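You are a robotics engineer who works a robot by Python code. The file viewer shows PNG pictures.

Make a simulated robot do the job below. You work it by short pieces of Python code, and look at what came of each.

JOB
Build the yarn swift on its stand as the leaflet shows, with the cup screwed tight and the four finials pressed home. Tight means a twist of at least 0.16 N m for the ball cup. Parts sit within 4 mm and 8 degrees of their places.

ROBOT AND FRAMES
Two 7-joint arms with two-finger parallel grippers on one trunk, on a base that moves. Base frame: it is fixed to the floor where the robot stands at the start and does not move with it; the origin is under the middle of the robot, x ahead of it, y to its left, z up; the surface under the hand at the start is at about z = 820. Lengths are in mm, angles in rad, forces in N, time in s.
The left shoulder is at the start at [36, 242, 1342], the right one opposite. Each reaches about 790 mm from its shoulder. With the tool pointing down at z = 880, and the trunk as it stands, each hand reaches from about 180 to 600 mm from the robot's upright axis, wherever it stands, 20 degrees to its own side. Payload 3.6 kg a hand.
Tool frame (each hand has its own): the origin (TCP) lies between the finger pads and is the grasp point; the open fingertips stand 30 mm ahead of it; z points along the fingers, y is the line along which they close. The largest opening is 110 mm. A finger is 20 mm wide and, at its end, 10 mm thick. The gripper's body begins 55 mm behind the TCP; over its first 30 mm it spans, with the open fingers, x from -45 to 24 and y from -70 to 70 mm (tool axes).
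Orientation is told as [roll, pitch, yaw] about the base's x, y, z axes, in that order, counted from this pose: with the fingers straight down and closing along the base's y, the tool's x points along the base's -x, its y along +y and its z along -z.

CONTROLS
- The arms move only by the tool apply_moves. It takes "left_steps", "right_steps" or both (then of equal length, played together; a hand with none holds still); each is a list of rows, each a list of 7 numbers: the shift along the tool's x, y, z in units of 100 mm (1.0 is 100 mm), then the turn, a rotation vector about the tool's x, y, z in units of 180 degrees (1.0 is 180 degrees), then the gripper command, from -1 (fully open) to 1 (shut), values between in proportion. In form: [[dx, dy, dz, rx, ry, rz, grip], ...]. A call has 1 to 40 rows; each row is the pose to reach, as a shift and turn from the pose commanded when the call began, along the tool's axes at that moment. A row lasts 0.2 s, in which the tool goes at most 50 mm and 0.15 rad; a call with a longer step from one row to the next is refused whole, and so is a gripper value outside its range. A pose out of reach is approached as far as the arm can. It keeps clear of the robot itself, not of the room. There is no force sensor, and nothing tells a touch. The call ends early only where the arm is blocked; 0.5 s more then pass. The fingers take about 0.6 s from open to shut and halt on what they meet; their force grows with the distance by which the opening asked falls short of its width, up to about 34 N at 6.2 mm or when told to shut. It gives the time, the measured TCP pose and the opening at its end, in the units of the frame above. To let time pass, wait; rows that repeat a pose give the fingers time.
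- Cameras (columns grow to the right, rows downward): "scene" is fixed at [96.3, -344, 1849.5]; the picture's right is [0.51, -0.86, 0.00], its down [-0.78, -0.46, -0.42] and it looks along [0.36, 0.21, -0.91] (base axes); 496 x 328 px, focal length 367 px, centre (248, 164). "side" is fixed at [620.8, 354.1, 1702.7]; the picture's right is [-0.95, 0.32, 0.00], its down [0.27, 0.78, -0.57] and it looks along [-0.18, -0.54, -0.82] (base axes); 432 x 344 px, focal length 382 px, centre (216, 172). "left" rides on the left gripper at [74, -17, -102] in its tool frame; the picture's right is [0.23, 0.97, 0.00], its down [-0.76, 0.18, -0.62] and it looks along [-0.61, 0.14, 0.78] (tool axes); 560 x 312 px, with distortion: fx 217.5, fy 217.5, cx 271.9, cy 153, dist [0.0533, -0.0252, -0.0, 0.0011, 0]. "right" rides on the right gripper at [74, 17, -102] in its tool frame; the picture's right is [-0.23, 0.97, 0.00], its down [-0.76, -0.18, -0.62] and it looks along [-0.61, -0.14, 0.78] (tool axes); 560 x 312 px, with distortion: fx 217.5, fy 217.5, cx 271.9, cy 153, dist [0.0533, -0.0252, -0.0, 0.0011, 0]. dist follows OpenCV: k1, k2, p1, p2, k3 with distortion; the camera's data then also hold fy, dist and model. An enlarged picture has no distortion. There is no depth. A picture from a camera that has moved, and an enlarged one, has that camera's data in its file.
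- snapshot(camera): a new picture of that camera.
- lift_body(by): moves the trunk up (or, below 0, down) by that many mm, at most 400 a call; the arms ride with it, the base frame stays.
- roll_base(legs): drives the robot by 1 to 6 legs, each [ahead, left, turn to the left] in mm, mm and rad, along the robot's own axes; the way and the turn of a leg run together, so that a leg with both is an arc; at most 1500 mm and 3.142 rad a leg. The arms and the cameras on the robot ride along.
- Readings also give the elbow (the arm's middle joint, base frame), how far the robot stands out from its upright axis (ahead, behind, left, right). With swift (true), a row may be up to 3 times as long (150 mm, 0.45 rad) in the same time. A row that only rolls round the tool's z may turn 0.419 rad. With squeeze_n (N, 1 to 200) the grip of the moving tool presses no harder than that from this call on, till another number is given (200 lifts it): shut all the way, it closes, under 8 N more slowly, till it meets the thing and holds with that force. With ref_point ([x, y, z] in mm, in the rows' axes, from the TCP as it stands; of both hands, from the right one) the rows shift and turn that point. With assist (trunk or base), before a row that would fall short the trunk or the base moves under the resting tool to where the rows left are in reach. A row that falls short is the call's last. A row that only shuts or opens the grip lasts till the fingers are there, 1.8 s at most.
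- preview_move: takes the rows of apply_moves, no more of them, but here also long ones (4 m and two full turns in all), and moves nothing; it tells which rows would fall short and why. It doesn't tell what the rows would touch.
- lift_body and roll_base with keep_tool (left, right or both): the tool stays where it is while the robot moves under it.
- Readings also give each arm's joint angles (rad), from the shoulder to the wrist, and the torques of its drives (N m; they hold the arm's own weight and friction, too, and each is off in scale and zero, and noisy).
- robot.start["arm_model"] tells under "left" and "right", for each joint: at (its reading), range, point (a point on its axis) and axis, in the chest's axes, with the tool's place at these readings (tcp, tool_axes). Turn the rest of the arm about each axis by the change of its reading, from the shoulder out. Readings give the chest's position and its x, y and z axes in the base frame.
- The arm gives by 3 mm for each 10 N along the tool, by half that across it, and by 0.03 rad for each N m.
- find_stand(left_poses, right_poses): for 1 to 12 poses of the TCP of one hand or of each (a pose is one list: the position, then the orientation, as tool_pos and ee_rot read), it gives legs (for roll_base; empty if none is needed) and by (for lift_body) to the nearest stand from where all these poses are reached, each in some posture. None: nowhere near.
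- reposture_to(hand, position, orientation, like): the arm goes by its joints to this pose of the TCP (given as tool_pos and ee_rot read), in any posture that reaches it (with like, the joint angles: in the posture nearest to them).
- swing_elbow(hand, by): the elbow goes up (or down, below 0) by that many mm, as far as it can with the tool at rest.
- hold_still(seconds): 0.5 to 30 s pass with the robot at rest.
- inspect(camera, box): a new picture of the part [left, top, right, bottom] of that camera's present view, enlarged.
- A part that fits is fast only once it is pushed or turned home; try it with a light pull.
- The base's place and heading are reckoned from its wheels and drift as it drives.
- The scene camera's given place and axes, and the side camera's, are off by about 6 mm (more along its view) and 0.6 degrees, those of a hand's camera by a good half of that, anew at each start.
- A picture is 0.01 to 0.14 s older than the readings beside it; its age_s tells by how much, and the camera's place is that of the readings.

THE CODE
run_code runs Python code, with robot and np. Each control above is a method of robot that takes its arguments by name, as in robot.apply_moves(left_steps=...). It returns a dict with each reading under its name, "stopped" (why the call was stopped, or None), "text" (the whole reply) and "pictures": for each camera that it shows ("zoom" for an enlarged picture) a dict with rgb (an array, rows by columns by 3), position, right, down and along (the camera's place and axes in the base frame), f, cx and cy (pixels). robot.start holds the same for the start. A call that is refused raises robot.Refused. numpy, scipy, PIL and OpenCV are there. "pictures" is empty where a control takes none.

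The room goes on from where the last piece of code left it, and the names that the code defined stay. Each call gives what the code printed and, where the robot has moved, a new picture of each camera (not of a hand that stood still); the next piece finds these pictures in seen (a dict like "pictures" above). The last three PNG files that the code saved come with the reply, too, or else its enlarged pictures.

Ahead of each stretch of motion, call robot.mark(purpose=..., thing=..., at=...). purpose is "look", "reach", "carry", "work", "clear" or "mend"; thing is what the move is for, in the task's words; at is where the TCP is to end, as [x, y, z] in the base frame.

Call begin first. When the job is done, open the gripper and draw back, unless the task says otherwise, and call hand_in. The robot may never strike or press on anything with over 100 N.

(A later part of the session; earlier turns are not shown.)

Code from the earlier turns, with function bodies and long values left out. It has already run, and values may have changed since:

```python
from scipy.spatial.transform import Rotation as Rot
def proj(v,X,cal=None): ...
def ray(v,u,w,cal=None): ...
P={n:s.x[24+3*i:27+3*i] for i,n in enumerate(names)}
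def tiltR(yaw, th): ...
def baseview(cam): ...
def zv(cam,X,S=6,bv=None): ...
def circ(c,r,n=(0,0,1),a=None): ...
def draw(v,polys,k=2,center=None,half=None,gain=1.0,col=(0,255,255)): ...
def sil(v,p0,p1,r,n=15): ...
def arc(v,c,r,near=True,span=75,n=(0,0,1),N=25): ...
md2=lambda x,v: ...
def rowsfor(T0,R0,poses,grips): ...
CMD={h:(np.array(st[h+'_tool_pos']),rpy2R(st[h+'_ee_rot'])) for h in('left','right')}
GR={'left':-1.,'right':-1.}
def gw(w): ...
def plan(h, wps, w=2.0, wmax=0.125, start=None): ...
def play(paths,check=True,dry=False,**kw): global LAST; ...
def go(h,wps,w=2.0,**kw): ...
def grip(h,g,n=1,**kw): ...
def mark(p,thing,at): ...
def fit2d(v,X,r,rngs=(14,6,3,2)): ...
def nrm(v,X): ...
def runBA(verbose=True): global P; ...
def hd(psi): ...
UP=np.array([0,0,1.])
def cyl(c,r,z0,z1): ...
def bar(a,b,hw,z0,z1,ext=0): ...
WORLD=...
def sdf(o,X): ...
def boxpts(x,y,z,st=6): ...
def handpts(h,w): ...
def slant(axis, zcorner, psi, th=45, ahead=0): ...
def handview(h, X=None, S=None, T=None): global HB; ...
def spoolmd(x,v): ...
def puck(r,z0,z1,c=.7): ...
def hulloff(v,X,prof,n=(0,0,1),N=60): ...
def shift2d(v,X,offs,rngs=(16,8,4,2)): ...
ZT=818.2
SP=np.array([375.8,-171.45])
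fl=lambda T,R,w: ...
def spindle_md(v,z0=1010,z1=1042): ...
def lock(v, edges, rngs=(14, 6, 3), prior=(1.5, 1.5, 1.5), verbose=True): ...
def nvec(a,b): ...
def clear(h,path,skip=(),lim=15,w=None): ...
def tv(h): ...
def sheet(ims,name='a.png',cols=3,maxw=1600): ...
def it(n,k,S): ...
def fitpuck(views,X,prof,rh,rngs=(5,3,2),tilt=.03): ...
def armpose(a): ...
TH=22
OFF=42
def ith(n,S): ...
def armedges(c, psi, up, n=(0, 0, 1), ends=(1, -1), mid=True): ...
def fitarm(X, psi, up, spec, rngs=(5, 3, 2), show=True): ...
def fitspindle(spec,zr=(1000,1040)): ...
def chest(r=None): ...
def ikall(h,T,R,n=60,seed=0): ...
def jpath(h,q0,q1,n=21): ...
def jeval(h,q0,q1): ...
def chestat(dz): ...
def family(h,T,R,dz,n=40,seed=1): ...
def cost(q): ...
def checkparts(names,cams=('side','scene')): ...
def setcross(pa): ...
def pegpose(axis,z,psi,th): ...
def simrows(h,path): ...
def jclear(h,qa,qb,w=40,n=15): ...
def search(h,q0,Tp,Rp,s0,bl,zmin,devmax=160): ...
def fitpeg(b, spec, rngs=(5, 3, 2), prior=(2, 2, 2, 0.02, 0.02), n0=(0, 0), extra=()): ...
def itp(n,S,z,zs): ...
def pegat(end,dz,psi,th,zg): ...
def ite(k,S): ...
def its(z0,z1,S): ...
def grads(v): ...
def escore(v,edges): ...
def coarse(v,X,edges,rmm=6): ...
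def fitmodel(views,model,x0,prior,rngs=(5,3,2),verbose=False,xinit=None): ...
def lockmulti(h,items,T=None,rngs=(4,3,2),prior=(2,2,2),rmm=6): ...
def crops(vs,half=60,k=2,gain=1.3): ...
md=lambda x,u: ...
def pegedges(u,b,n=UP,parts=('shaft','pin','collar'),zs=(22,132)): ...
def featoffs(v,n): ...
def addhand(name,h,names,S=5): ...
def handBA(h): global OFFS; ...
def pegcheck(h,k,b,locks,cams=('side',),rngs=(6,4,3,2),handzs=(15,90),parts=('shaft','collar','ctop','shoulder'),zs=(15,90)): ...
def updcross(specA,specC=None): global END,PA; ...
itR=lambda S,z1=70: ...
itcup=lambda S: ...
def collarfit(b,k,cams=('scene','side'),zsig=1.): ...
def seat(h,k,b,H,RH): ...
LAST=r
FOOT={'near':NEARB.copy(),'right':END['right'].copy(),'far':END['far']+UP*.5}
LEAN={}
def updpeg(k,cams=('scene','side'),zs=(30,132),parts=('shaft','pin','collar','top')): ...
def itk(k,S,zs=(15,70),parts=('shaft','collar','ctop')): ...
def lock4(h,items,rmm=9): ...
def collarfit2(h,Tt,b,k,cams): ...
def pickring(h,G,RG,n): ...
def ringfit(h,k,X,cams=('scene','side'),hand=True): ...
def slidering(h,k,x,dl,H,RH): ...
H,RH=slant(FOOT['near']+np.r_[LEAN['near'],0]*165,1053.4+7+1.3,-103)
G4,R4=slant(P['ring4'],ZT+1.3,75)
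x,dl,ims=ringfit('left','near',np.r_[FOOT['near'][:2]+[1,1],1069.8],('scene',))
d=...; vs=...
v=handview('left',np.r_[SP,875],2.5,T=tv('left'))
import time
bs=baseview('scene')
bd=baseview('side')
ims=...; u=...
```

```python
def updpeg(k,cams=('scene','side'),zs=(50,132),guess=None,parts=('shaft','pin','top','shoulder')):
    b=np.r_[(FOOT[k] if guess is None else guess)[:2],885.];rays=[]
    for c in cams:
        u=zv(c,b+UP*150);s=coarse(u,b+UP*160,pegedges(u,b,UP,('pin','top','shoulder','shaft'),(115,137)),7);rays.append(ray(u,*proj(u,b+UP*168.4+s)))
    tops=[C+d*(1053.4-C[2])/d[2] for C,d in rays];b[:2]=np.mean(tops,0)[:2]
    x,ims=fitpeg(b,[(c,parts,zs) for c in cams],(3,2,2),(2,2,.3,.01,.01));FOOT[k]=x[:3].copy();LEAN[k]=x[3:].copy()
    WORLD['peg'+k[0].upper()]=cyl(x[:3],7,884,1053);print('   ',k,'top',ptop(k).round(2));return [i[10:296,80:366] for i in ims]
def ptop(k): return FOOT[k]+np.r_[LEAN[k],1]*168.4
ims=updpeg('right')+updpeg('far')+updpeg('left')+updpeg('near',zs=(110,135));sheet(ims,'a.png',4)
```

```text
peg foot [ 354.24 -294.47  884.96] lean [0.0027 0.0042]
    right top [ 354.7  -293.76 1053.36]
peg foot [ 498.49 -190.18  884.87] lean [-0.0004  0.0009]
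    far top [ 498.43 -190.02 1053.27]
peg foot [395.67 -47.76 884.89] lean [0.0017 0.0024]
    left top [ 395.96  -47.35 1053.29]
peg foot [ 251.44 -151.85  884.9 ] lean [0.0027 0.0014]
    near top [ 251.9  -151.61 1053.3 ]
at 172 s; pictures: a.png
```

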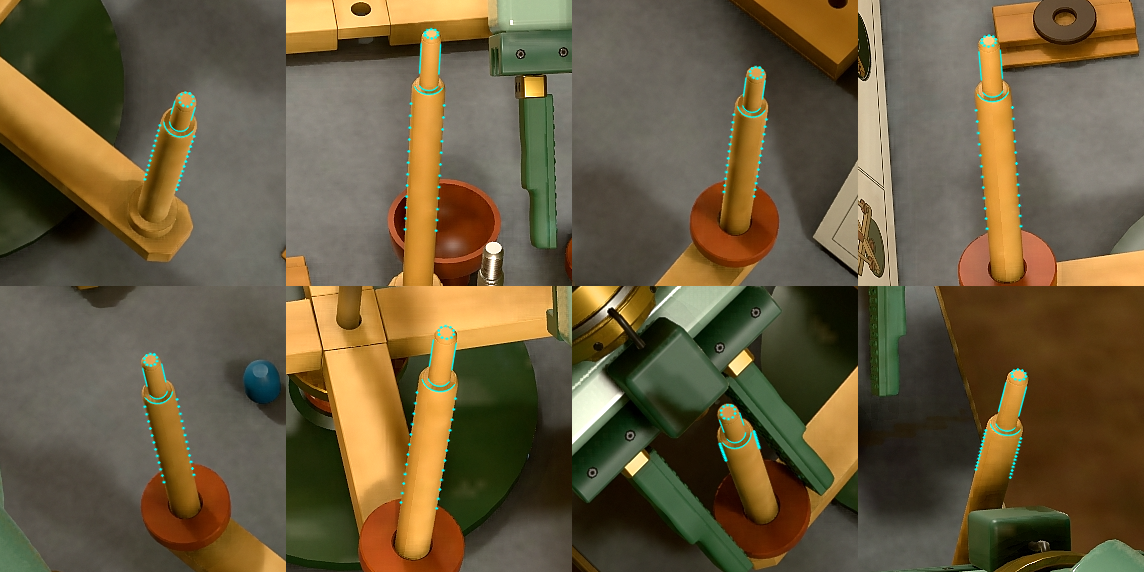

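```python
setcross(-9.2)
dR=d.copy()
T0,R0_=CMD['left']
SL=P['sleeve'].copy()
GS,RS=pegpose(SL,SL[2]-20,-144,45)
wl=[(T0-hd(-103)*45+UP*25,R0_,None,18),(np.array([275,-105,1070.]),tiltR(-115,45),None,35),(np.array([325,-50,1090.]),tiltR(-132,45),gw(50),35),(np.array([375,90,1040.]),tiltR(-142,45),None,40),(GS-hd(-144)*62+UP*30,RS,None,30),(GS-hd(-144)*45+UP*12,RS,None,15)]
GR['left']=gw(56);pl_=plan('left',wl);GR['left']=1;clear('left',pl_+plan('left',[(GS,RS,gw(50),12)],start=wl[-1][:2]),lim=25,w=52)
H,RH=slant(ptop('right'),1053.4+7+1.3,80)
wc=[(G4+UP*50,R4,None,20),(G4+[45,-30,160],R4,None,42),(H+[-45,-25,20],RH,None,42),(H+UP*12,RH,None,22),(H,RH,None,9)]
p2=plan('right',wc+[(H-UP*163,RH,None,25)],start=(G4,R4));clear('right',p2,lim=30,w=42,skip=['ring4'])
play({'left':pl_,'right':[(G4,R4,0)]+p2},dry=True)
```

```text
left 26 rows; near: {('finger', 'lowA'): (16.1, 0), ('finger', 'pegN'): (18.6, 0), ('body', 'pegN'): (21.1, 0), ('finger', 'pegL'): (24.1, 10), ('finger', 'sleeve'): (11.2, 24)} ik True q [ 1.25  1.36 -1.64  2.3   2.34 -1.26 -1.15] elbow [ 323.  457. 1178.]
right 21 rows; near: {('finger', 'cup'): (21.4, 0), ('finger', 'table'): (6.6, 0), ('cam', 'armD'): (24.7, 0), ('finger', 'pegR'): (13.7, 20), ('body', 'pegR'): (17.9, 17), ('finger', 'lowC'): (15.3, 20)} ik True q [ 0.57  0.6  -0.42  1.73  2.12 -1.95 -0.52] elbow [  48. -452.  994.]
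22 rows: every row is in reach
at 172 s; pictures: scene, side
```

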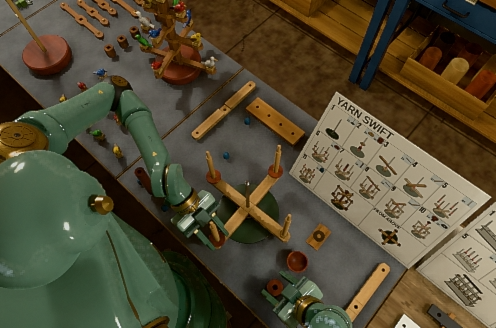

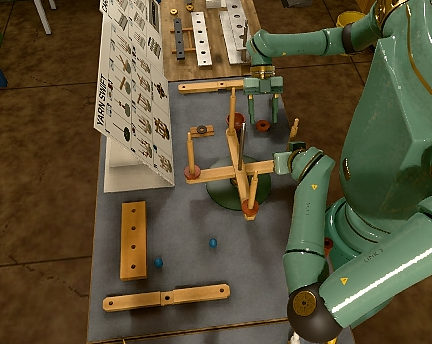

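```python
mark('clear','red ring',wl[0][0]);grip('left',gw(56))
CMD['right']=(CMD['right'][0]+[.8,0,-1.4],CMD['right'][1])
mark('reach','red ring',G4);pickring('right',G4,R4,'ring4')
mark('carry','red ring',H);play({'left':plan('left',wl),'right':plan('right',wc)})
ims0=updpeg('right',zs=(30,110),parts=('shaft','collar'))if False else []
u=[zv(c,FOOT['right']+UP*60) for c in('side','scene')]
x_,im_=fitpeg(FOOT['right'],[('side',('shaft','collar','ctop','shoulder'),(20,132))],(4,3,2),(1.5,1.5,.2,.003,.003),n0=LEAN['right'])
xn,_=fitpeg(FOOT['left'],[(c,('shaft','pin','top','shoulder'),(50,132)) for c in('scene','side')],(4,3,2),(1.5,1.5,.2,.01,.01));print('left peg moved',(xn[:3]-FOOT['left']).round(2),'right',(x_[:3]-FOOT['right']).round(2))
x,dl,ims=ringfit('right','right',np.r_[ptop('right')[:2],1069.6],('side',));sheet(ims+im_,'a.png',4)
```

```text
left t 172.6 TCP [ 252.2 -139.4  927.4] -cmd [-1.7  0.2  0.8] rot err [0.0004 0.0043 0.0034] w 56.2 elbow [412.6, 248.2, 1067.3] q [1.124, 0.538, -1.662, 2.288, 0.939, -1.019, 0.695] tau [9.56, -0.47, 5.45, 4.32, -0.49, 0.66, 0.08] chest [39.4, -15.2, 1222.2]
right t 173.9 TCP [ 227.7 -349.5  849.4] -cmd [-1.4  2.4  1.6] rot err [-0.0015 -0.0003  0.0023] w 56.2 elbow [-96.1, -433.9, 976.8] q [0.0, 0.689, -0.059, 1.904, 2.039, -1.854, -0.796] tau [5.91, 8.06, 4.13, 4.4, 0.93, 0.3, 0.02] chest [39.6, -15.3, 1221.5]
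right t 175.1 TCP [ 227.8 -348.   849.2] -cmd [-1.3  3.9  1.4] rot err [-0.0012  0.001   0.0037] w 41.1 elbow [-96.1, -433.9, 976.8] q [0.0, 0.691, -0.061, 1.906, 2.039, -1.854, -0.792] tau [5.94, 8.29, 3.9, 4.16, 0.89, 0.34, 0.01] chest [39.6, -15.3, 1221.6]
left t 179.4 TCP [333.8 142.5 960.4] -cmd [-0.8 -1.9  0.9] rot err [-0.0021  0.0029 -0.0007] w 50.5 elbow [311.3, 465.3, 1182.3] q [1.189, 1.407, -1.494, 2.194, 2.491, -1.422, -1.206] tau [6.36, 4.18, 5.63, 2.51, 0.29, 0.44, 0.09] chest [39.6, -15.1, 1222.3]
right t 179.4 TCP [ 351.  -303.8 1090.3] -cmd [-1.2  3.9  0.3] rot err [-0.0024  0.0004  0.0047] w 41.1 elbow [87.5, -506.2, 1080.9] q [0.958, 0.754, -0.538, 1.887, 2.471, -2.009, -0.133] tau [13.57, 4.08, 5.28, 1.81, 0.71, 0.45, 0.0] chest [39.6, -15.1, 1222.3]
peg foot [ 354.32 -294.37  884.98] lean [0.0002 0.0018]
peg foot [395.29 -48.45 884.83] lean [0.004  0.0075]
left peg moved [-0.38 -0.68 -0.06] right [0.08 0.1  0.02]
  tool shift [0.61 0.53 0.82] raw [[-0.5, -0.3, -0.6]]
ring - peg [1.09 1.3 ] z 1071.1 tilt [-0.002 -0.004]
at 179 s; pictures: scene, right, left, side, a.png
```

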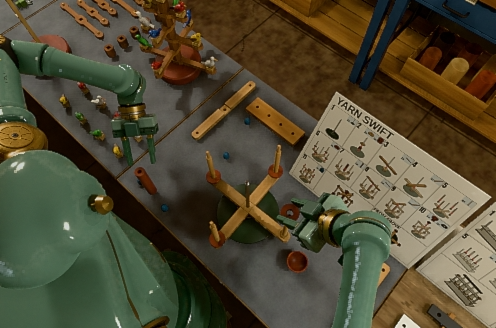

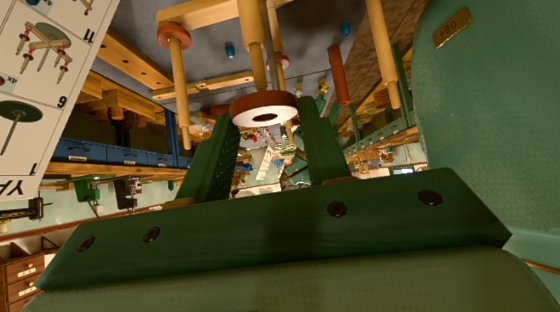

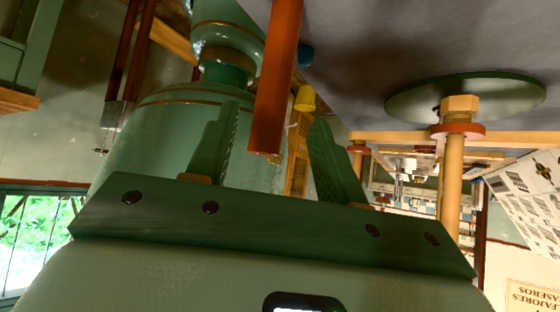

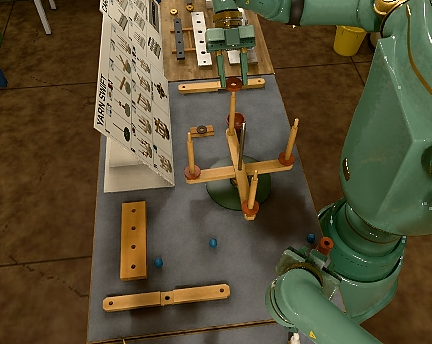

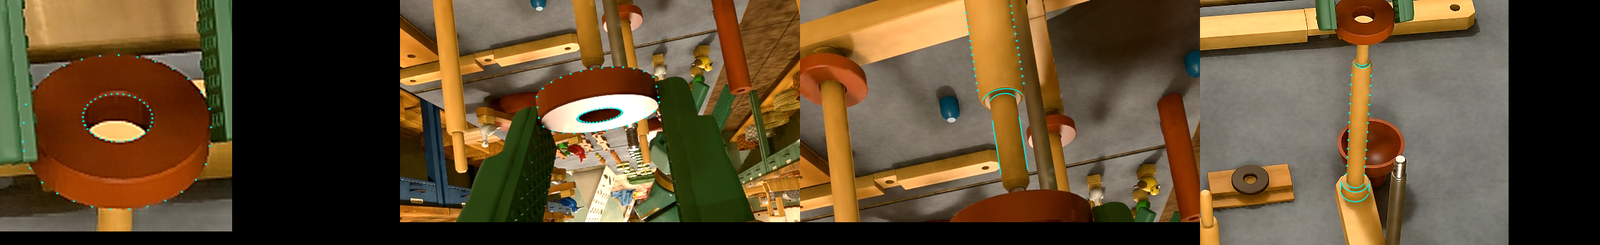

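```python
x,dl2,ims=ringfit('right','right',x[:3],('side','scene'));assert np.linalg.norm(dl2-dl)<1.2
im2=slidering('right','right',x,dl2,H,RH);sheet(ims[:2]+im2,'a.png',5)
def sleeveedges(u,b,n=UP,zs=(10,132),parts=('side','bottom','top')):
    n=np.array(n,float);n=n/np.linalg.norm(n);e=[]
    if 'side' in parts: e+=sil(u,b+n*zs[0],b+n*zs[1],14,24)
    if 'bottom' in parts: e+=[arc(u,b+n*.6,13.9,True,75,n,20)]
    if 'top' in parts: e+=[circ(b+n*(SLH-.4),6,n,np.linspace(0,2*np.pi,25)),arc(u,b+n*(SLH-.4),13.7,False,75,n,20)]
    return e
SLH=141;bS=np.r_[SL[:2],ZT]
u=zv('scene',bS+UP*70)
xs=fitmodel([u],lambda x,u:sleeveedges(u,np.r_[x,ZT]),bS[:2],[1,1],(3,2));print('sleeve',xs-bS[:2])
d,vs=lockmulti('left',[(bS+UP*70,1.8,lambda v:sleeveedges(v,bS,UP,(40,135),('side',))+[circ(bS+UP*SLH,13.4)]),it('F3','finial',4),(FOOT['left']+UP*60,2.5,lambda v:pegedges(v,FOOT['left'],UP,('shaft',),(30,90)))])
sheet([draw(w,w['edges'],1,gain=1.5) for w in vs]+[draw(u,sleeveedges(u,bS)+fl(CMD['left'][0]+d,CMD['left'][1],50),1,gain=1.4)],'b.png',4)
```

```text
tool shift [0.61 0.51 0.83] raw [[-0.5, -0.3, -0.6]]
ring - peg [0.91 1.21] z 1071.0 tilt [-0.002 -0.003]
right t 182.7 TCP [ 348.9 -306.1  927.1] -cmd [-2.   3.4  1.3] rot err [-0.0025 -0.0003  0.004 ] w 41.1 elbow [45.9, -448.6, 990.3] q [0.555, 0.599, -0.414, 1.752, 2.119, -1.96, -0.504] tau [12.74, 4.95, 3.98, 3.62, 0.89, 0.38, 0.04] chest [39.5, -15.2, 1222.0]
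sleeve [-0.29676374 -0.32224341]
  tool shift [2.75 0.91 0.91] raw [[-0.2, 1.2, -1.2], [-1.4, 0.9, 0.4], [-2.5, -0.0, 2.2]]
at 183 s; pictures: scene, right, side, a.png, b.png
```

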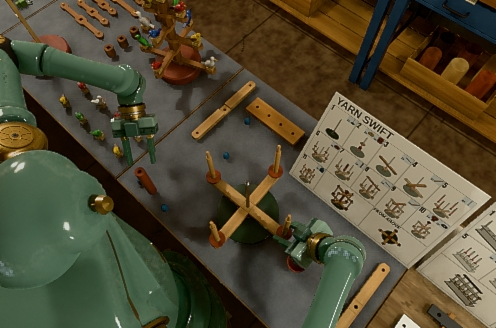

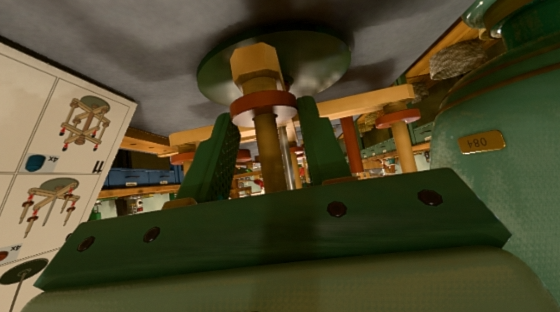

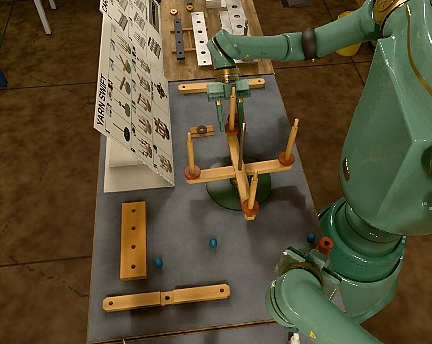

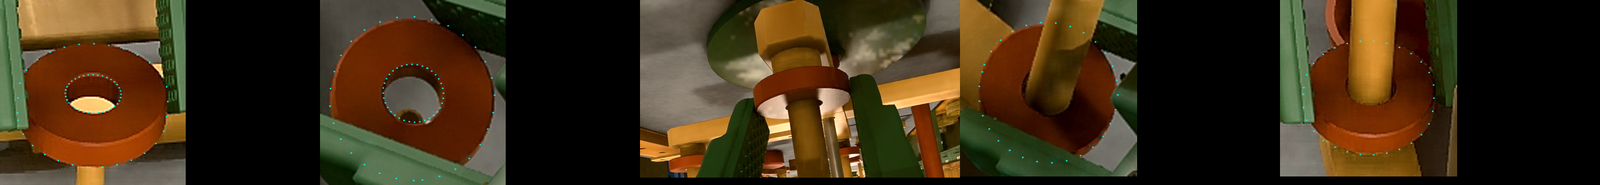

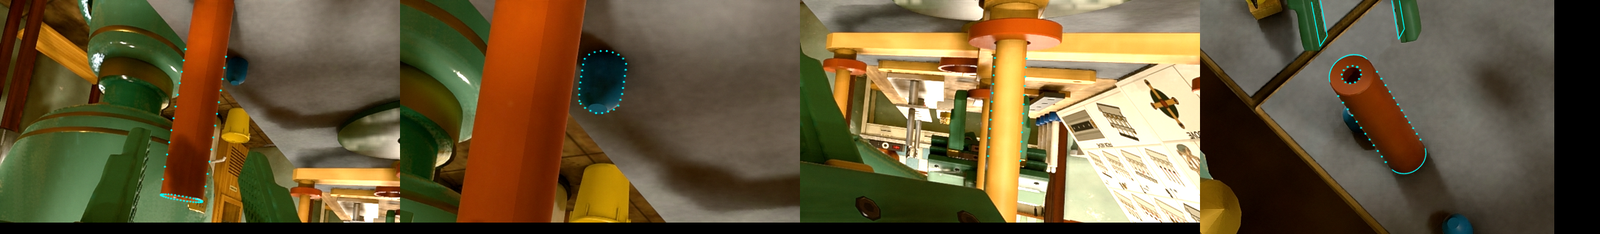

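```python
CMD['left']=(CMD['left'][0]+[1.3,-.1,.9],CMD['left'][1])
T0,R0_=CMD['right']
cD,pD=armpose('D');GD,RD=slant(cD,ZT+2,pD,TH,OFF)
wr=[(T0-hd(80)*50+UP*25,R0_,None,18),(np.array([300,-450,965.]),tiltR(45,35),gw(52),35),(GD+[5,5,65],RD,gw(50),35),(GD+UP*22,RD,None,15)]
GS,RS=pegpose(xs,ZT+SLH-20,-144,45)
H,RH=pegpose(SP,1060.3+7+SLH-20,-144,45)
wc=[(GS+UP*40,RS,None,20),(GS+[20,-50,245],RS,None,42),(H+[-12,40,18],RH,None,42),(H+UP*10,RH,None,20),(H,RH,None,8)]
GR['right']=gw(56);pr=plan('right',wr);GR['right']=1;clear('right',pr+[(GD,RD,gw(50))],lim=22)
p2=plan('left',wc+[(H-UP*183,RH,None,25)],start=(GS,RS));clear('left',p2,lim=30,w=28,skip=['sleeve'])
t=robot.preview_move(left_steps=rowsfor(*CMD['left'],[(GS,RS)]+[p[:2] for p in p2],[0]*(len(p2)+1)))['text'];print(t);assert 'every row' in t
mark('clear','red ring',wr[0][0]);grip('right',gw(56))
mark('reach','sleeve',GS);go('left',[(GS,RS,None,12)],1.2)
grip('left',1,1,squeeze_n=25)
assert 24<LAST['left_grip_width']<30
WORLD.pop('sleeve')
mark('carry','sleeve',H);play({'left':plan('left',wc),'right':plan('right',wr)})
def fitsleeve(b,cams=('scene','side'),zs=(8,85),parts=('side','bottom')):
    vs=[zv(c,b+UP*55,5.5) for c in cams];rays=[]
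    md=lambda x,u:sleeveedges(u,x[:3],[x[3],x[4],1],zs,parts+(('top',) if u['cam']=='scene' else ()))
    x=fitmodel(vs,md,list(b)+[0,0],[2,2,1.5,.02,.02],(8,5,3,2));print('sleeve bottom - axis',(x[:2]-SP).round(2),'z',x[2].round(1),'lean',x[3:].round(4))
    return x,[draw(u,md(x,u)+spindle_md(u,1000,1043),1.3,gain=1.3) for u in vs]
x,ims=fitsleeve(np.r_[SP,1067.3]);sheet(ims,'a.png',2)
```

```text
right 23 rows; near: {('finger', 'lowC'): (19.1, 0), ('finger', 'pegR'): (20.4, 0), ('finger', 'armD'): (10.5, 22), ('finger', 'table'): (2.0, 22)} ik True q [-0.01  0.9  -0.03  1.93  1.27 -1.51  0.6 ] elbow [-105. -479. 1023.]
left 25 rows; near: {('finger', 'spindle'): (8.7, 24), ('body', 'pegF'): (18.8, 24), ('body', 'pegL'): (20.0, 24), ('body', 'spindle'): (27.3, 24)} ik False q [ 1.19  0.34 -1.1   1.59  2.31 -1.73 -0.51] elbow [ 423.  187. 1086.]
left hand would fall short: row 8, 9, 10, 11 (row 8: joint 5 at its end (1 is at the shoulder); short by 10.0 mm and 0.017 rad; another posture of the arm reaches the last pose; with assist the robot looks for a place from which the rows are in reach)
Traceback (most recent call last):
  File "code97", line 10, in <module>
    t=robot.preview_move(left_steps=rowsfor(*CMD['left'],[(GS,RS)]+[p[:2] for p in p2],[0]*(len(p2)+1)))['text'];print(t);assert 'every row' in t
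                                                                                                                                 ^^^^^^^^^^^^^^^^
AssertionError
at 183 s; pictures: scene, side
```

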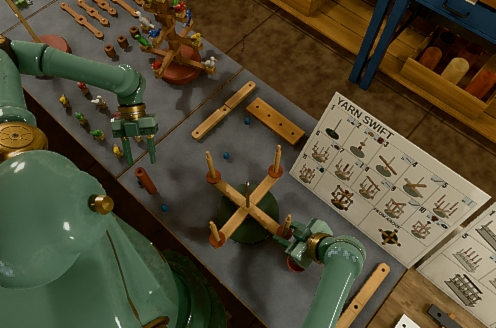

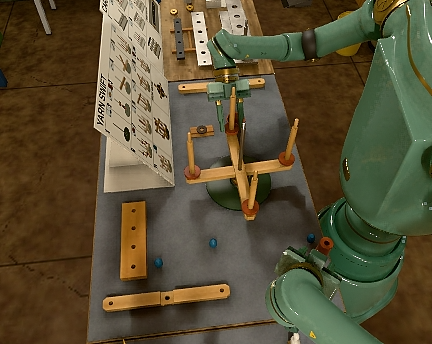

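```python
H,RH=pegpose(SP,1060.3+7+SLH-20,-56,45)
wc=[(GS+UP*35,RS,None,20),(GS+[45,-60,130],tiltR(-118,45),None,40),(np.array([352,-95,1215.]),tiltR(-78,45),None,42),(H+UP*14,RH,None,30),(H,RH,None,8)]
p2=plan('left',wc+[(H-UP*183,RH,None,25)],start=(GS,RS));clear('left',p2,lim=30,w=28,skip=['sleeve'])
Sb=[T+R@[0,0,12] for T,R,g in p2[:-9]];print('sleeve to pegs',min(sdf(WORLD[k],np.array([s-UP*z for s in Sb for z in(0,60,121)])).min() for k in('pegL','pegN'))-14)
t=robot.preview_move(left_steps=rowsfor(*CMD['left'],[(GS,RS)]+[p[:2] for p in p2],[0]*(len(p2)+1)))['text'];print(t);assert 'every row' in t
mark('clear','red ring',wr[0][0]);grip('right',gw(56))
mark('reach','sleeve',GS);go('left',[(GS,RS,None,12)],1.2)
grip('left',1,1,squeeze_n=25)
assert 24<LAST['left_grip_width']<30
WORLD.pop('sleeve')
mark('carry','sleeve',H);play({'left':plan('left',wc),'right':plan('right',wr)})
def fitsleeve(b,cams=('scene','side'),zs=(8,85),parts=('side','bottom')):
    vs=[zv(c,b+UP*55,5.5) for c in cams];rays=[]
    md=lambda x,u:sleeveedges(u,x[:3],[x[3],x[4],1],zs,parts+(('top',) if u['cam']=='scene' else ()))
    x=fitmodel(vs,md,list(b)+[0,0],[2,2,1.5,.02,.02],(8,5,3,2));print('sleeve bottom - axis',(x[:2]-SP).round(2),'z',x[2].round(1),'lean',x[3:].round(4))
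    return x,[draw(u,md(x,u)+spindle_md(u,1000,1043),1.3,gain=1.3) for u in vs]
x,ims=fitsleeve(np.r_[SP,1067.3]);sheet(ims,'a.png',2)
```

```text
left 26 rows; near: {('finger', 'spindle'): (8.9, 25), ('body', 'pegN'): (23.3, 25), ('body', 'pegL'): (18.0, 25), ('body', 'spindle'): (27.1, 25)} ik True q [ 1.71  0.36 -1.86  2.26  1.   -1.43  1.95] elbow [ 453.  179. 1219.]
sleeve to pegs 27.679717504075207
every row is in reach
right t 183.2 TCP [ 351.4 -306.5  926. ] -cmd [0.5 3.  0.2] rot err [-0.0024  0.0004  0.0047] w 55.6 elbow [45.9, -448.6, 990.3] q [0.557, 0.597, -0.415, 1.749, 2.119, -1.96, -0.506] tau [11.97, 4.39, 4.35, 3.88, 0.8, 0.39, 0.01] chest [39.6, -15.1, 1222.0]
left t 184.7 TCP [296.2 116.6 947.6] -cmd [-1.7 -1.  -0.1] rot err [-0.0009  0.0013  0.0003] w 50.5 elbow [323.6, 457.3, 1174.4] q [1.229, 1.358, -1.614, 2.313, 2.328, -1.253, -1.134] tau [5.69, 3.45, 5.08, 2.91, 0.3, 0.49, 0.09] chest [40.8, -14.8, 1221.0]
left t 186.6 TCP [296.5 116.7 947.8] -cmd [-1.4 -0.9  0.1] rot err [-0.0009  0.0013  0.0013] w 27.5 elbow [323.6, 457.3, 1174.4] q [1.229, 1.356, -1.613, 2.313, 2.328, -1.257, -1.129] tau [6.34, 2.78, 4.91, 2.65, -0.07, 0.39, 0.11] chest [40.7, -14.8, 1221.0]
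left t 191.3 TCP [ 367.5 -165.  1196. ] -cmd [-3.6 -0.6 -0.8] rot err [ 0.0006 -0.0038 -0.0011] w 27.5 elbow [422.6, 204.4, 1354.7] q [2.176, 0.4, -1.606, 2.218, 1.648, -1.393, 1.761] tau [11.15, 0.76, 6.38, -2.71, -0.99, 0.12, 0.08] chest [40.7, -15.0, 1221.4]
right t 191.3 TCP [ 251.9 -529.9  875.3] -cmd [0.2 2.2 1.5] rot err [-0.0035 -0.0034  0.0075] w 50.2 elbow [-105.2, -486.4, 1031.8] q [-0.012, 0.944, 0.0, 1.99, 1.325, -1.559, 0.654] tau [6.46, 10.35, 5.57, 3.54, 0.09, 0.19, 0.01] chest [40.7, -15.0, 1221.4]
sleeve bottom - axis [-1.04 -0.3 ] z 1066.9 lean [-0.0012 -0.0046]
at 191 s; pictures: scene, right, left, side, a.png
```

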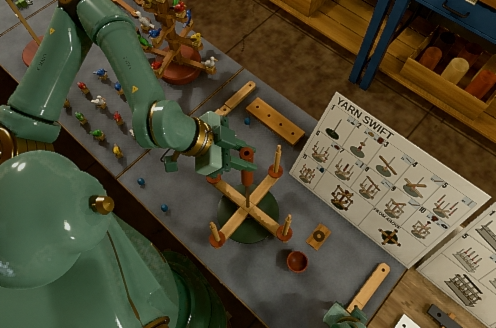

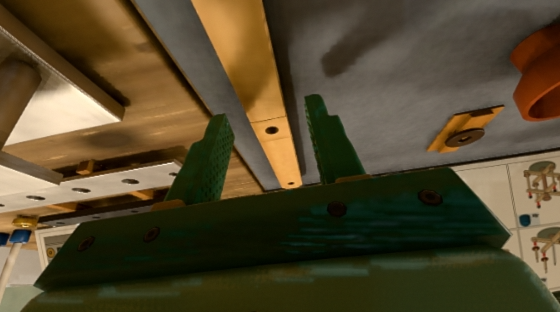

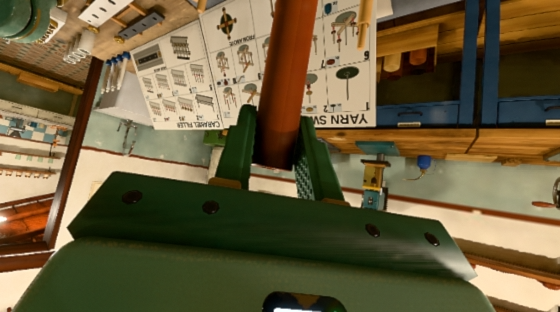

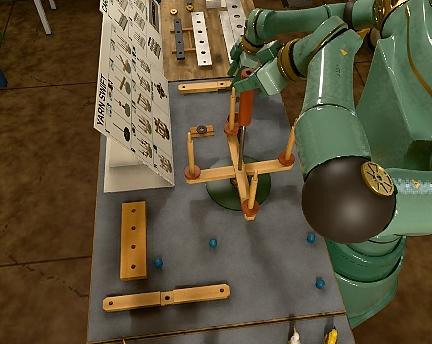

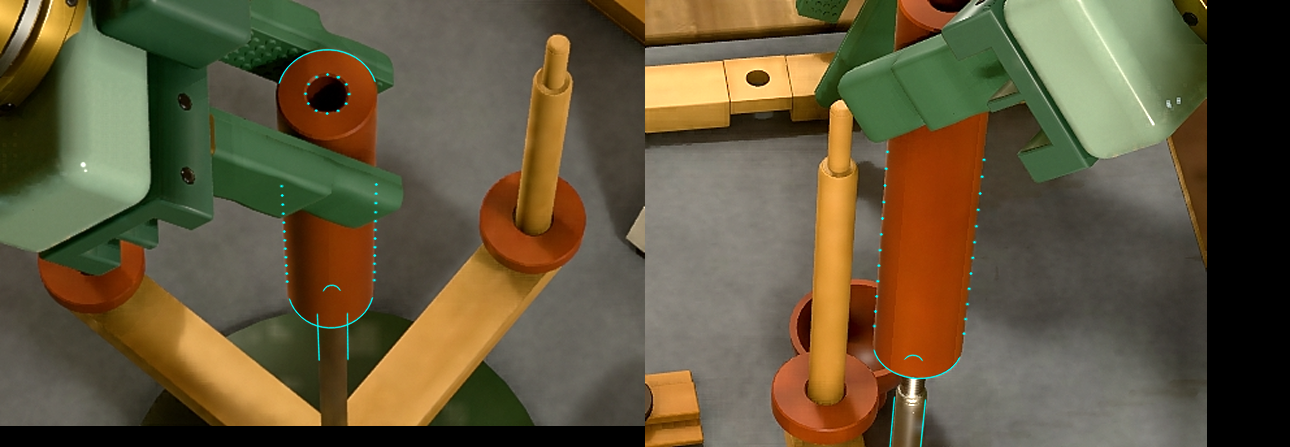

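```python
Rc=Rot.from_rotvec([-.004,.001,0]).as_matrix();b=x[:3]
H1=np.r_[SP+[-.1,.1],b[2]]+Rc@(H-b);RH1=Rc@RH;E=H1-UP*(b[2]-884.7)
mark('carry','sleeve',E)
go('left',[(H1-UP*3,RH1,None,3),(H1-UP*28,RH1,None,6),(E+UP*15,RH1,None,16),(E,RH1,None,6)],1.2)
x,ims=fitsleeve(np.r_[SP,884.6]);sheet(ims,'a.png',2)
```

```text
left t 195.2 TCP [ 368.5 -165.2 1014.2] -cmd [-3.6 -1.7 -0.3] rot err [ 0.0046 -0.0048 -0.0011] w 27.5 elbow [451.0, 174.4, 1228.3] q [1.742, 0.342, -1.894, 2.26, 0.997, -1.415, 1.981] tau [12.27, 0.11, 6.65, 0.7, -1.06, -0.13, 0.09] chest [39.7, -15.0, 1224.2]
sleeve bottom - axis [-0.09  0.67] z 884.9 lean [ 0.0005 -0.0066]
at 195 s; pictures: scene, left, side, a.png
```

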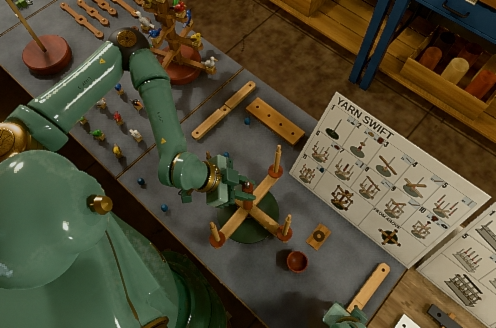

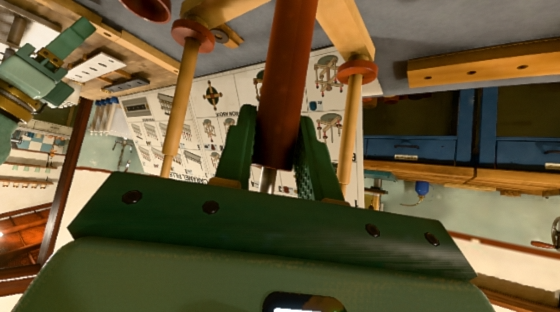

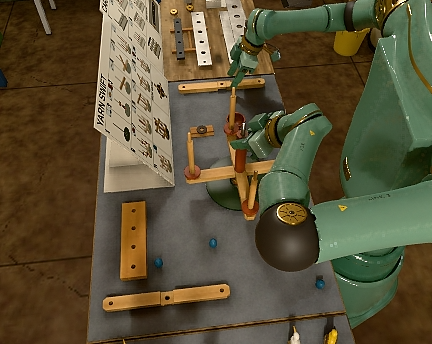

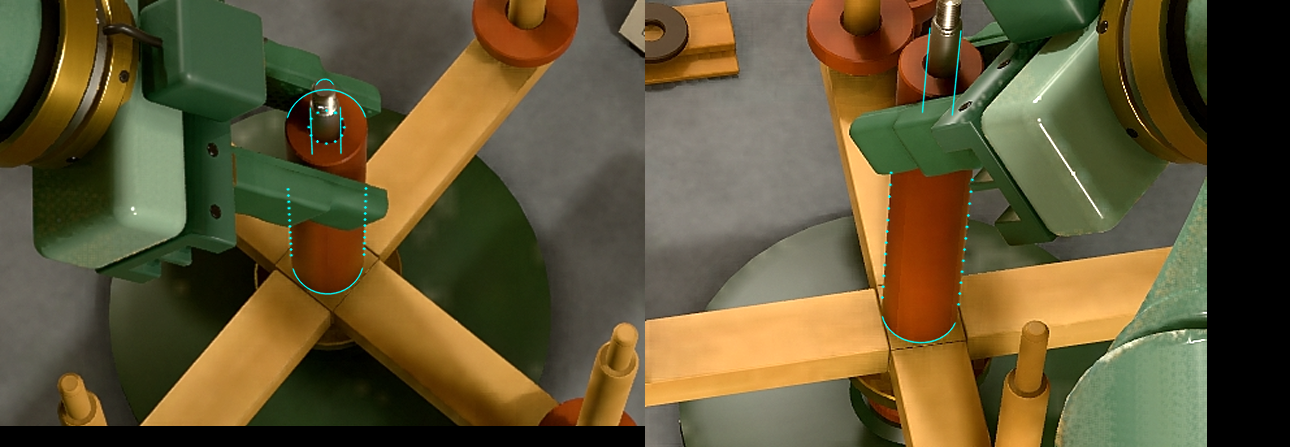

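```python
WORLD['sleeveS']=cyl(SP,14,884,1026)
T0,R0_=CMD['left']
cB,pB=armpose('B');GB,RB=slant(cB,ZT+2,pB,TH,OFF)
wl=[(T0-hd(-56)*35+UP*40,R0_,None,18),(np.array([355,-100,1115.]),tiltR(-56,42),None,35),(np.array([470,10,1105.]),tiltR(-40,32),None,42),(GB+[-15,-5,80],RB,None,42),(GB+UP*40,RB,None,25),(GB+UP*22,RB,None,15)]
GR['left']=gw(50);pl_=plan('left',wl);GR['left']=1;clear('left',pl_+[(GB,RB,gw(50))],lim=25)
mark('clear','sleeve',wl[0][0]);grip('left',gw(50))
mark('reach','upper notch-up arm',GB);go('left',wl)
d,vs=lockmulti('left',[ith('Bc',4),ith('B2',5),it('F1','finial',3)])
ims=updpeg('right')+updpeg('far')+updpeg('left')+updpeg('near')
vt=[zv(c,np.r_[SP,1040]) for c in('scene','side')]
md=lambda x,u:[circ(x[:3],2.85,a=np.linspace(0,2*np.pi,25))]+sil(u,np.r_[x[:2],1029],np.r_[x[:2],1043],4.95,12)+[arc(u,np.r_[x[4:6],x[3]],13.7,False,85)]
xt=fitmodel(vt,md,[SP[0],SP[1],1060.3,1025,SP[0],SP[1]],[1,1,1,1,.7,.7],(4,3,2));print('spindle top',xt.round(2))
sheet(crops(vs,110,1.3)+[draw(u,md(xt,u),2.5,np.r_[SP,1040],57,1.3) for u in vt]+ims,'a.png',5)
```

```text
left 20 rows; near: {('finger', 'spindle'): (18.7, 0), ('finger', 'sleeveS'): (9.6, 0), ('body', 'pegL'): (16.6, 0), ('body', 'pegN'): (25.0, 1), ('finger', 'armB'): (10.0, 19), ('finger', 'table'): (2.0, 19)} ik True q [ 1.55  0.82 -2.02  1.67  1.25 -1.04  1.59] elbow [ 428.  324. 1178.]
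left t 195.8 TCP [ 368.8 -164.8 1013.8] -cmd [-3.3 -1.3 -0.7] rot err [ 0.0046 -0.0048 -0.0011] w 50.3 elbow [452.6, 175.4, 1228.2] q [1.742, 0.342, -1.894, 2.26, 0.995, -1.415, 1.979] tau [11.72, 0.28, 6.37, 1.24, -0.93, 0.0, 0.1] chest [39.8, -15.0, 1224.2]
left t 200.0 TCP [595.9  82.7 873.6] -cmd [-2.2 -0.6 -0.2] rot err [ 0.0034 -0.0018 -0.001 ] w 50.3 elbow [424.5, 334.7, 1187.3] q [1.597, 0.852, -1.995, 1.737, 1.299, -1.115, 1.599] tau [13.06, -0.22, 6.66, 0.57, -0.64, 0.25, 0.1] chest [40.0, -15.0, 1221.2]
  tool shift [-2.58 -0.71  1.  ] raw [[0.5, 0.9, 0.6], [0.1, 0.8, -0.1], [0.8, 1.5, -0.3]]
peg foot [ 354.02 -294.69  884.87] lean [0.0004 0.0004]
    right top [ 354.09 -294.62 1053.27]
peg foot [ 498.41 -190.34  884.91] lean [0.     0.0016]
    far top [ 498.41 -190.07 1053.31]
peg foot [395.94 -47.31 884.87] lean [-0.0005 -0.0009]
    left top [ 395.86  -47.46 1053.27]
peg foot [ 251.47 -152.08  884.94] lean [0.0026 0.0029]
    near top [ 251.91 -151.59 1053.34]
spindle top [ 375.51 -171.12 1061.06 1024.96  375.63 -170.67]
at 200 s; pictures: scene, left, side, a.png
```

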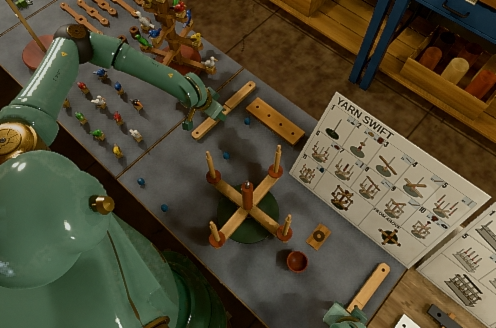

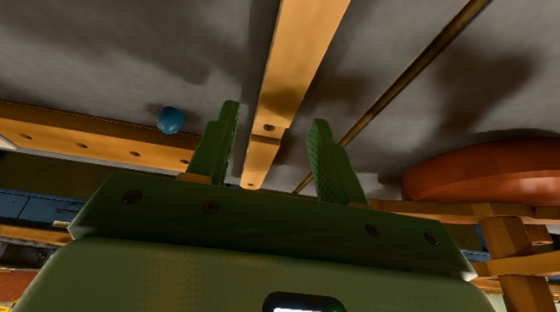

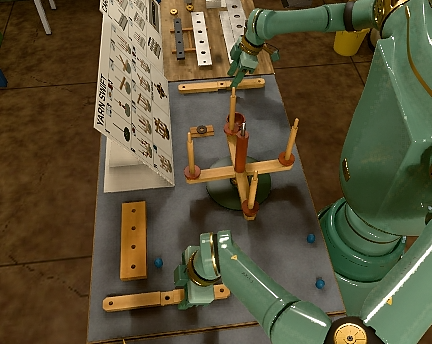

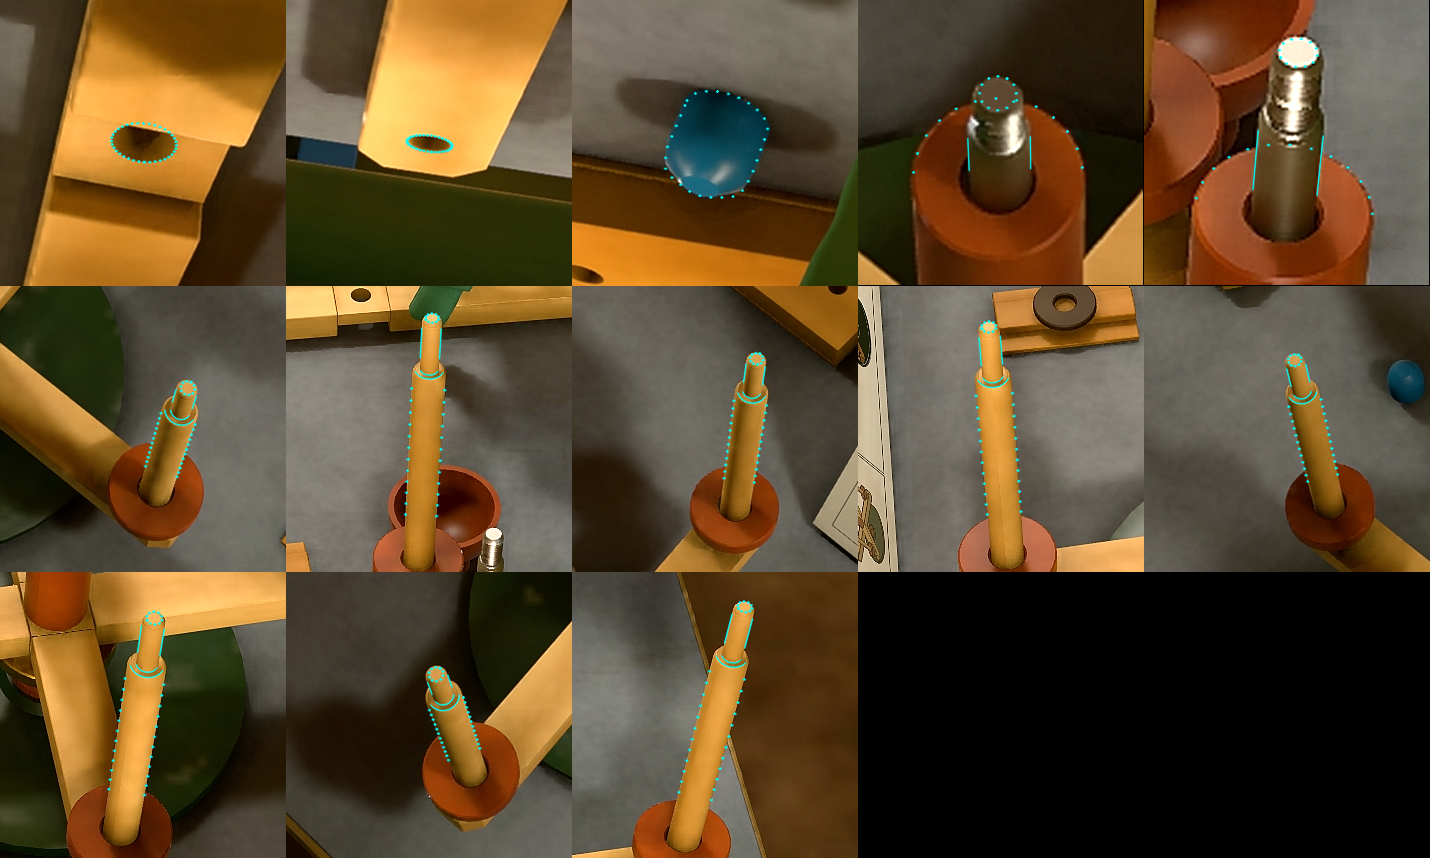

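```python
SP=np.array([375.55,-171.15])
CMD['left']=(CMD['left'][0]+[-1.2,-1,.6],CMD['left'][1])
def line(a,b): d_=ptop(b)-ptop(a);return np.degrees(np.arctan2(d_[1],d_[0])),(ptop(a)+ptop(b))/2
PB,cb=line('near','far');print(PB,cb)
H,RH=slant(SP,1061+6+2,PB,TH,OFF)
wc=[(GB+UP*50,RB,None,20),(GB+[-110,-20,215],RB,None,42),(np.array([400,-10,1128.]),RH,None,42),(H+UP*20,RH,None,38),(H,RH,None,9)]
p2=plan('left',wc+[(H-UP*42,RH,None,25)],start=(GB,RB));clear('left',p2,lim=25,w=28,skip=['armB'])
def armclear(path,R0,G0,c0,psi0,obs):
    Q=np.array([c0-UP*16+hd(psi0)*s+hd(psi0+90)*t for s in np.linspace(-140,140,29) for t in(-14,0,14)]);Ql=(Q-G0)@R0
    return {o:round(float(min(sdf(WORLD[o],T+Ql@R.T).min() for T,R,g in path)),1) for o in obs}
print(armclear(plan('left',wc,start=(GB,RB)),RB,GB,cB,pB,['pegL','pegF','pegN','spindle','tree','leaflet']))
t=robot.preview_move(left_steps=rowsfor(*CMD['left'],[(GB,RB)]+[p[:2] for p in p2],[0]*(len(p2)+1)))['text'];print(t);assert 'every row' in t
```

```text
-8.870424740101942 [ 375.16098916 -170.82961621 1053.3220481 ]
left 21 rows; near: {('finger', 'table'): (7.4, 0), ('finger', 'spindle'): (22.4, 18), ('finger', 'sleeveS'): (15.9, 20)} ik True q [ 2.16 -0.02 -1.88  1.98  2.03 -1.56  2.63] elbow [ 393.   76. 1353.]
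{'pegL': 38.0, 'pegF': 13.9, 'pegN': 13.9, 'spindle': 6.9, 'tree': 98.7, 'leaflet': 151.8}
every row is in reach
at 200 s; pictures: scene, side
```

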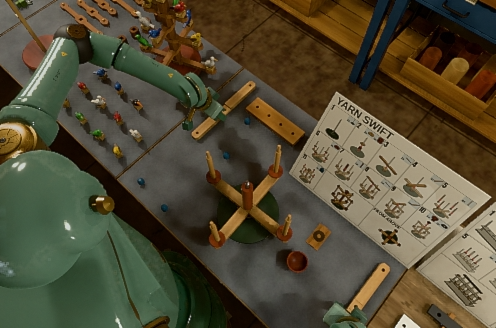

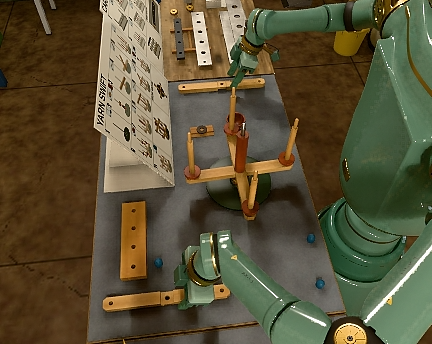

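```python
go('left',[(GB+[0,0,6],RB,None,10),(GB,RB,None,5)],1.0)
grip('left',1,1,squeeze_n=200)
assert 23<LAST['left_grip_width']<30
del WORLD['armB']
mark('carry','upper notch-up arm',H);go('left',wc)
x,ims=fitarm(np.r_[SP,1067+16],PB,True,[('scene',0),('scene',1),('scene',-1),('side',0),('side',1),('side',-1)],(7,4,2))
sheet(ims,'a.png',6)
```

```text
left t 201.0 TCP [598.   82.9 850.9] -cmd [-0.1 -0.4 -0.9] rot err [-0.0006 -0.003  -0.0005] w 50.3 elbow [431.0, 327.0, 1179.8] q [1.557, 0.824, -2.019, 1.682, 1.248, -1.052, 1.597] tau [12.86, 0.82, 6.03, 1.18, -0.55, 0.25, 0.1] chest [42.0, -15.3, 1222.5]
left t 201.9 TCP [597.3  82.4 851.9] -cmd [-0.8 -0.9  0.1] rot err [-0.0015 -0.0028  0.0001] w 27.0 elbow [431.0, 327.0, 1179.8] q [1.555, 0.826, -2.018, 1.684, 1.246, -1.051, 1.597] tau [13.09, 0.28, 5.95, 0.74, -0.39, 0.25, 0.04] chest [41.8, -15.3, 1222.5]
left t 206.5 TCP [ 330.2 -164.5 1099.6] -cmd [-1.9 -0.1 -1. ] rot err [0.0031 0.0015 0.0049] w 27.0 elbow [379.0, 83.6, 1384.3] q [2.271, -0.007, -1.843, 1.965, 2.15, -1.564, 2.566] tau [10.97, 2.95, 5.37, -2.81, -0.62, -0.16, 0.07] chest [41.9, -15.5, 1222.7]
arm [ 374.98 -171.16 1081.82] psi -9.02 slope -0.0029
at 206 s; pictures: scene, left, side, a.png
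```

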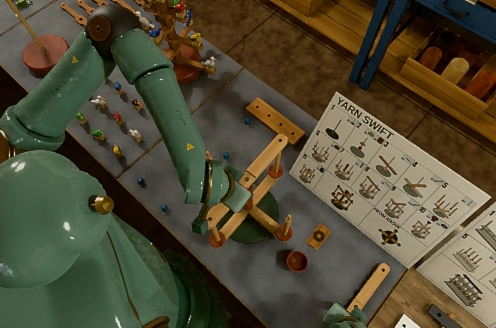

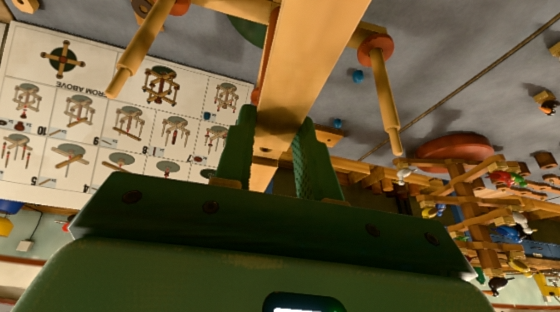

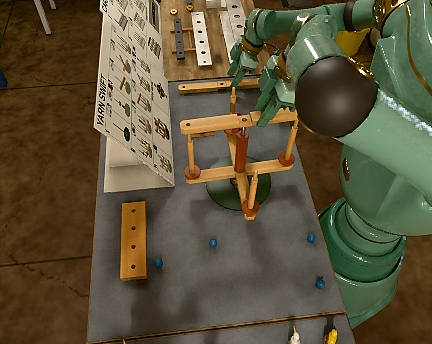

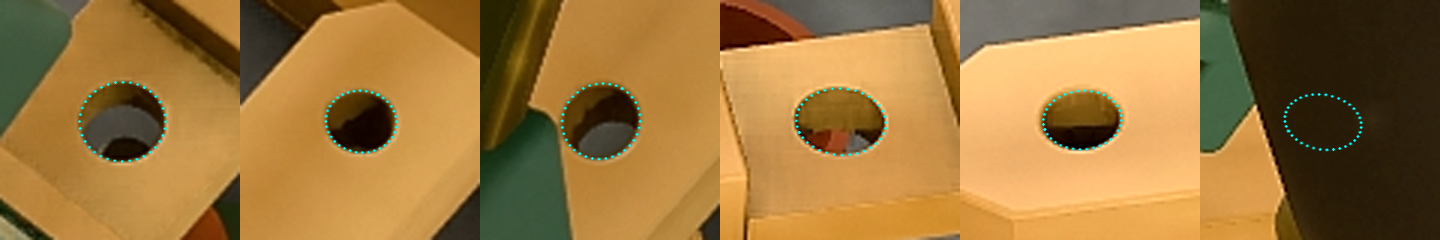

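```python
def trim(H,RH,x,c,psi):
    Rz=Rot.from_euler('z',psi-x[3],degrees=True).as_matrix();return np.r_[c[:2],x[2]]+Rz@(H-x[:3]),Rz@RH
H1,RH1=trim(H,RH,x,np.array([375.35,-171.0]),PB);E=H1-UP*(x[2]-1041.6)
mark('work','upper notch-up arm',E)
go('left',[(H1-UP*3,RH1,None,3),(H1-UP*22,RH1,None,4),(E,RH1,None,5)],1.2)
xB,ims=fitarm(np.r_[SP,1041.6],PB,True,[('scene',1),('scene',-1),('side',1)],(5,3,2))
sheet([draw(zv('side',np.r_[SP,1035]+hd(PB)*s,6),[],1.2,gain=1.2) for s in(125,0)]+[draw(zv('scene',np.r_[SP,1035]+hd(PB)*s,6),[],1.2,gain=1.2) for s in(125,-125)],'a.png',4)
```

```text
left t 209.0 TCP [ 331.6 -165.6 1058.3] -cmd [-0.9 -1.3 -2. ] rot err [0.003  0.0015 0.0024] w 27.0 elbow [386.6, 75.3, 1363.5] q [2.19, -0.035, -1.899, 1.981, 2.035, -1.529, 2.62] tau [11.47, 2.7, 5.89, -2.06, -0.65, -0.09, 0.08] chest [40.8, -15.3, 1221.3]
arm [ 375.86 -170.95 1040.98] psi -8.84 slope 0.0013
at 209 s; pictures: scene, left, side, a.png
```

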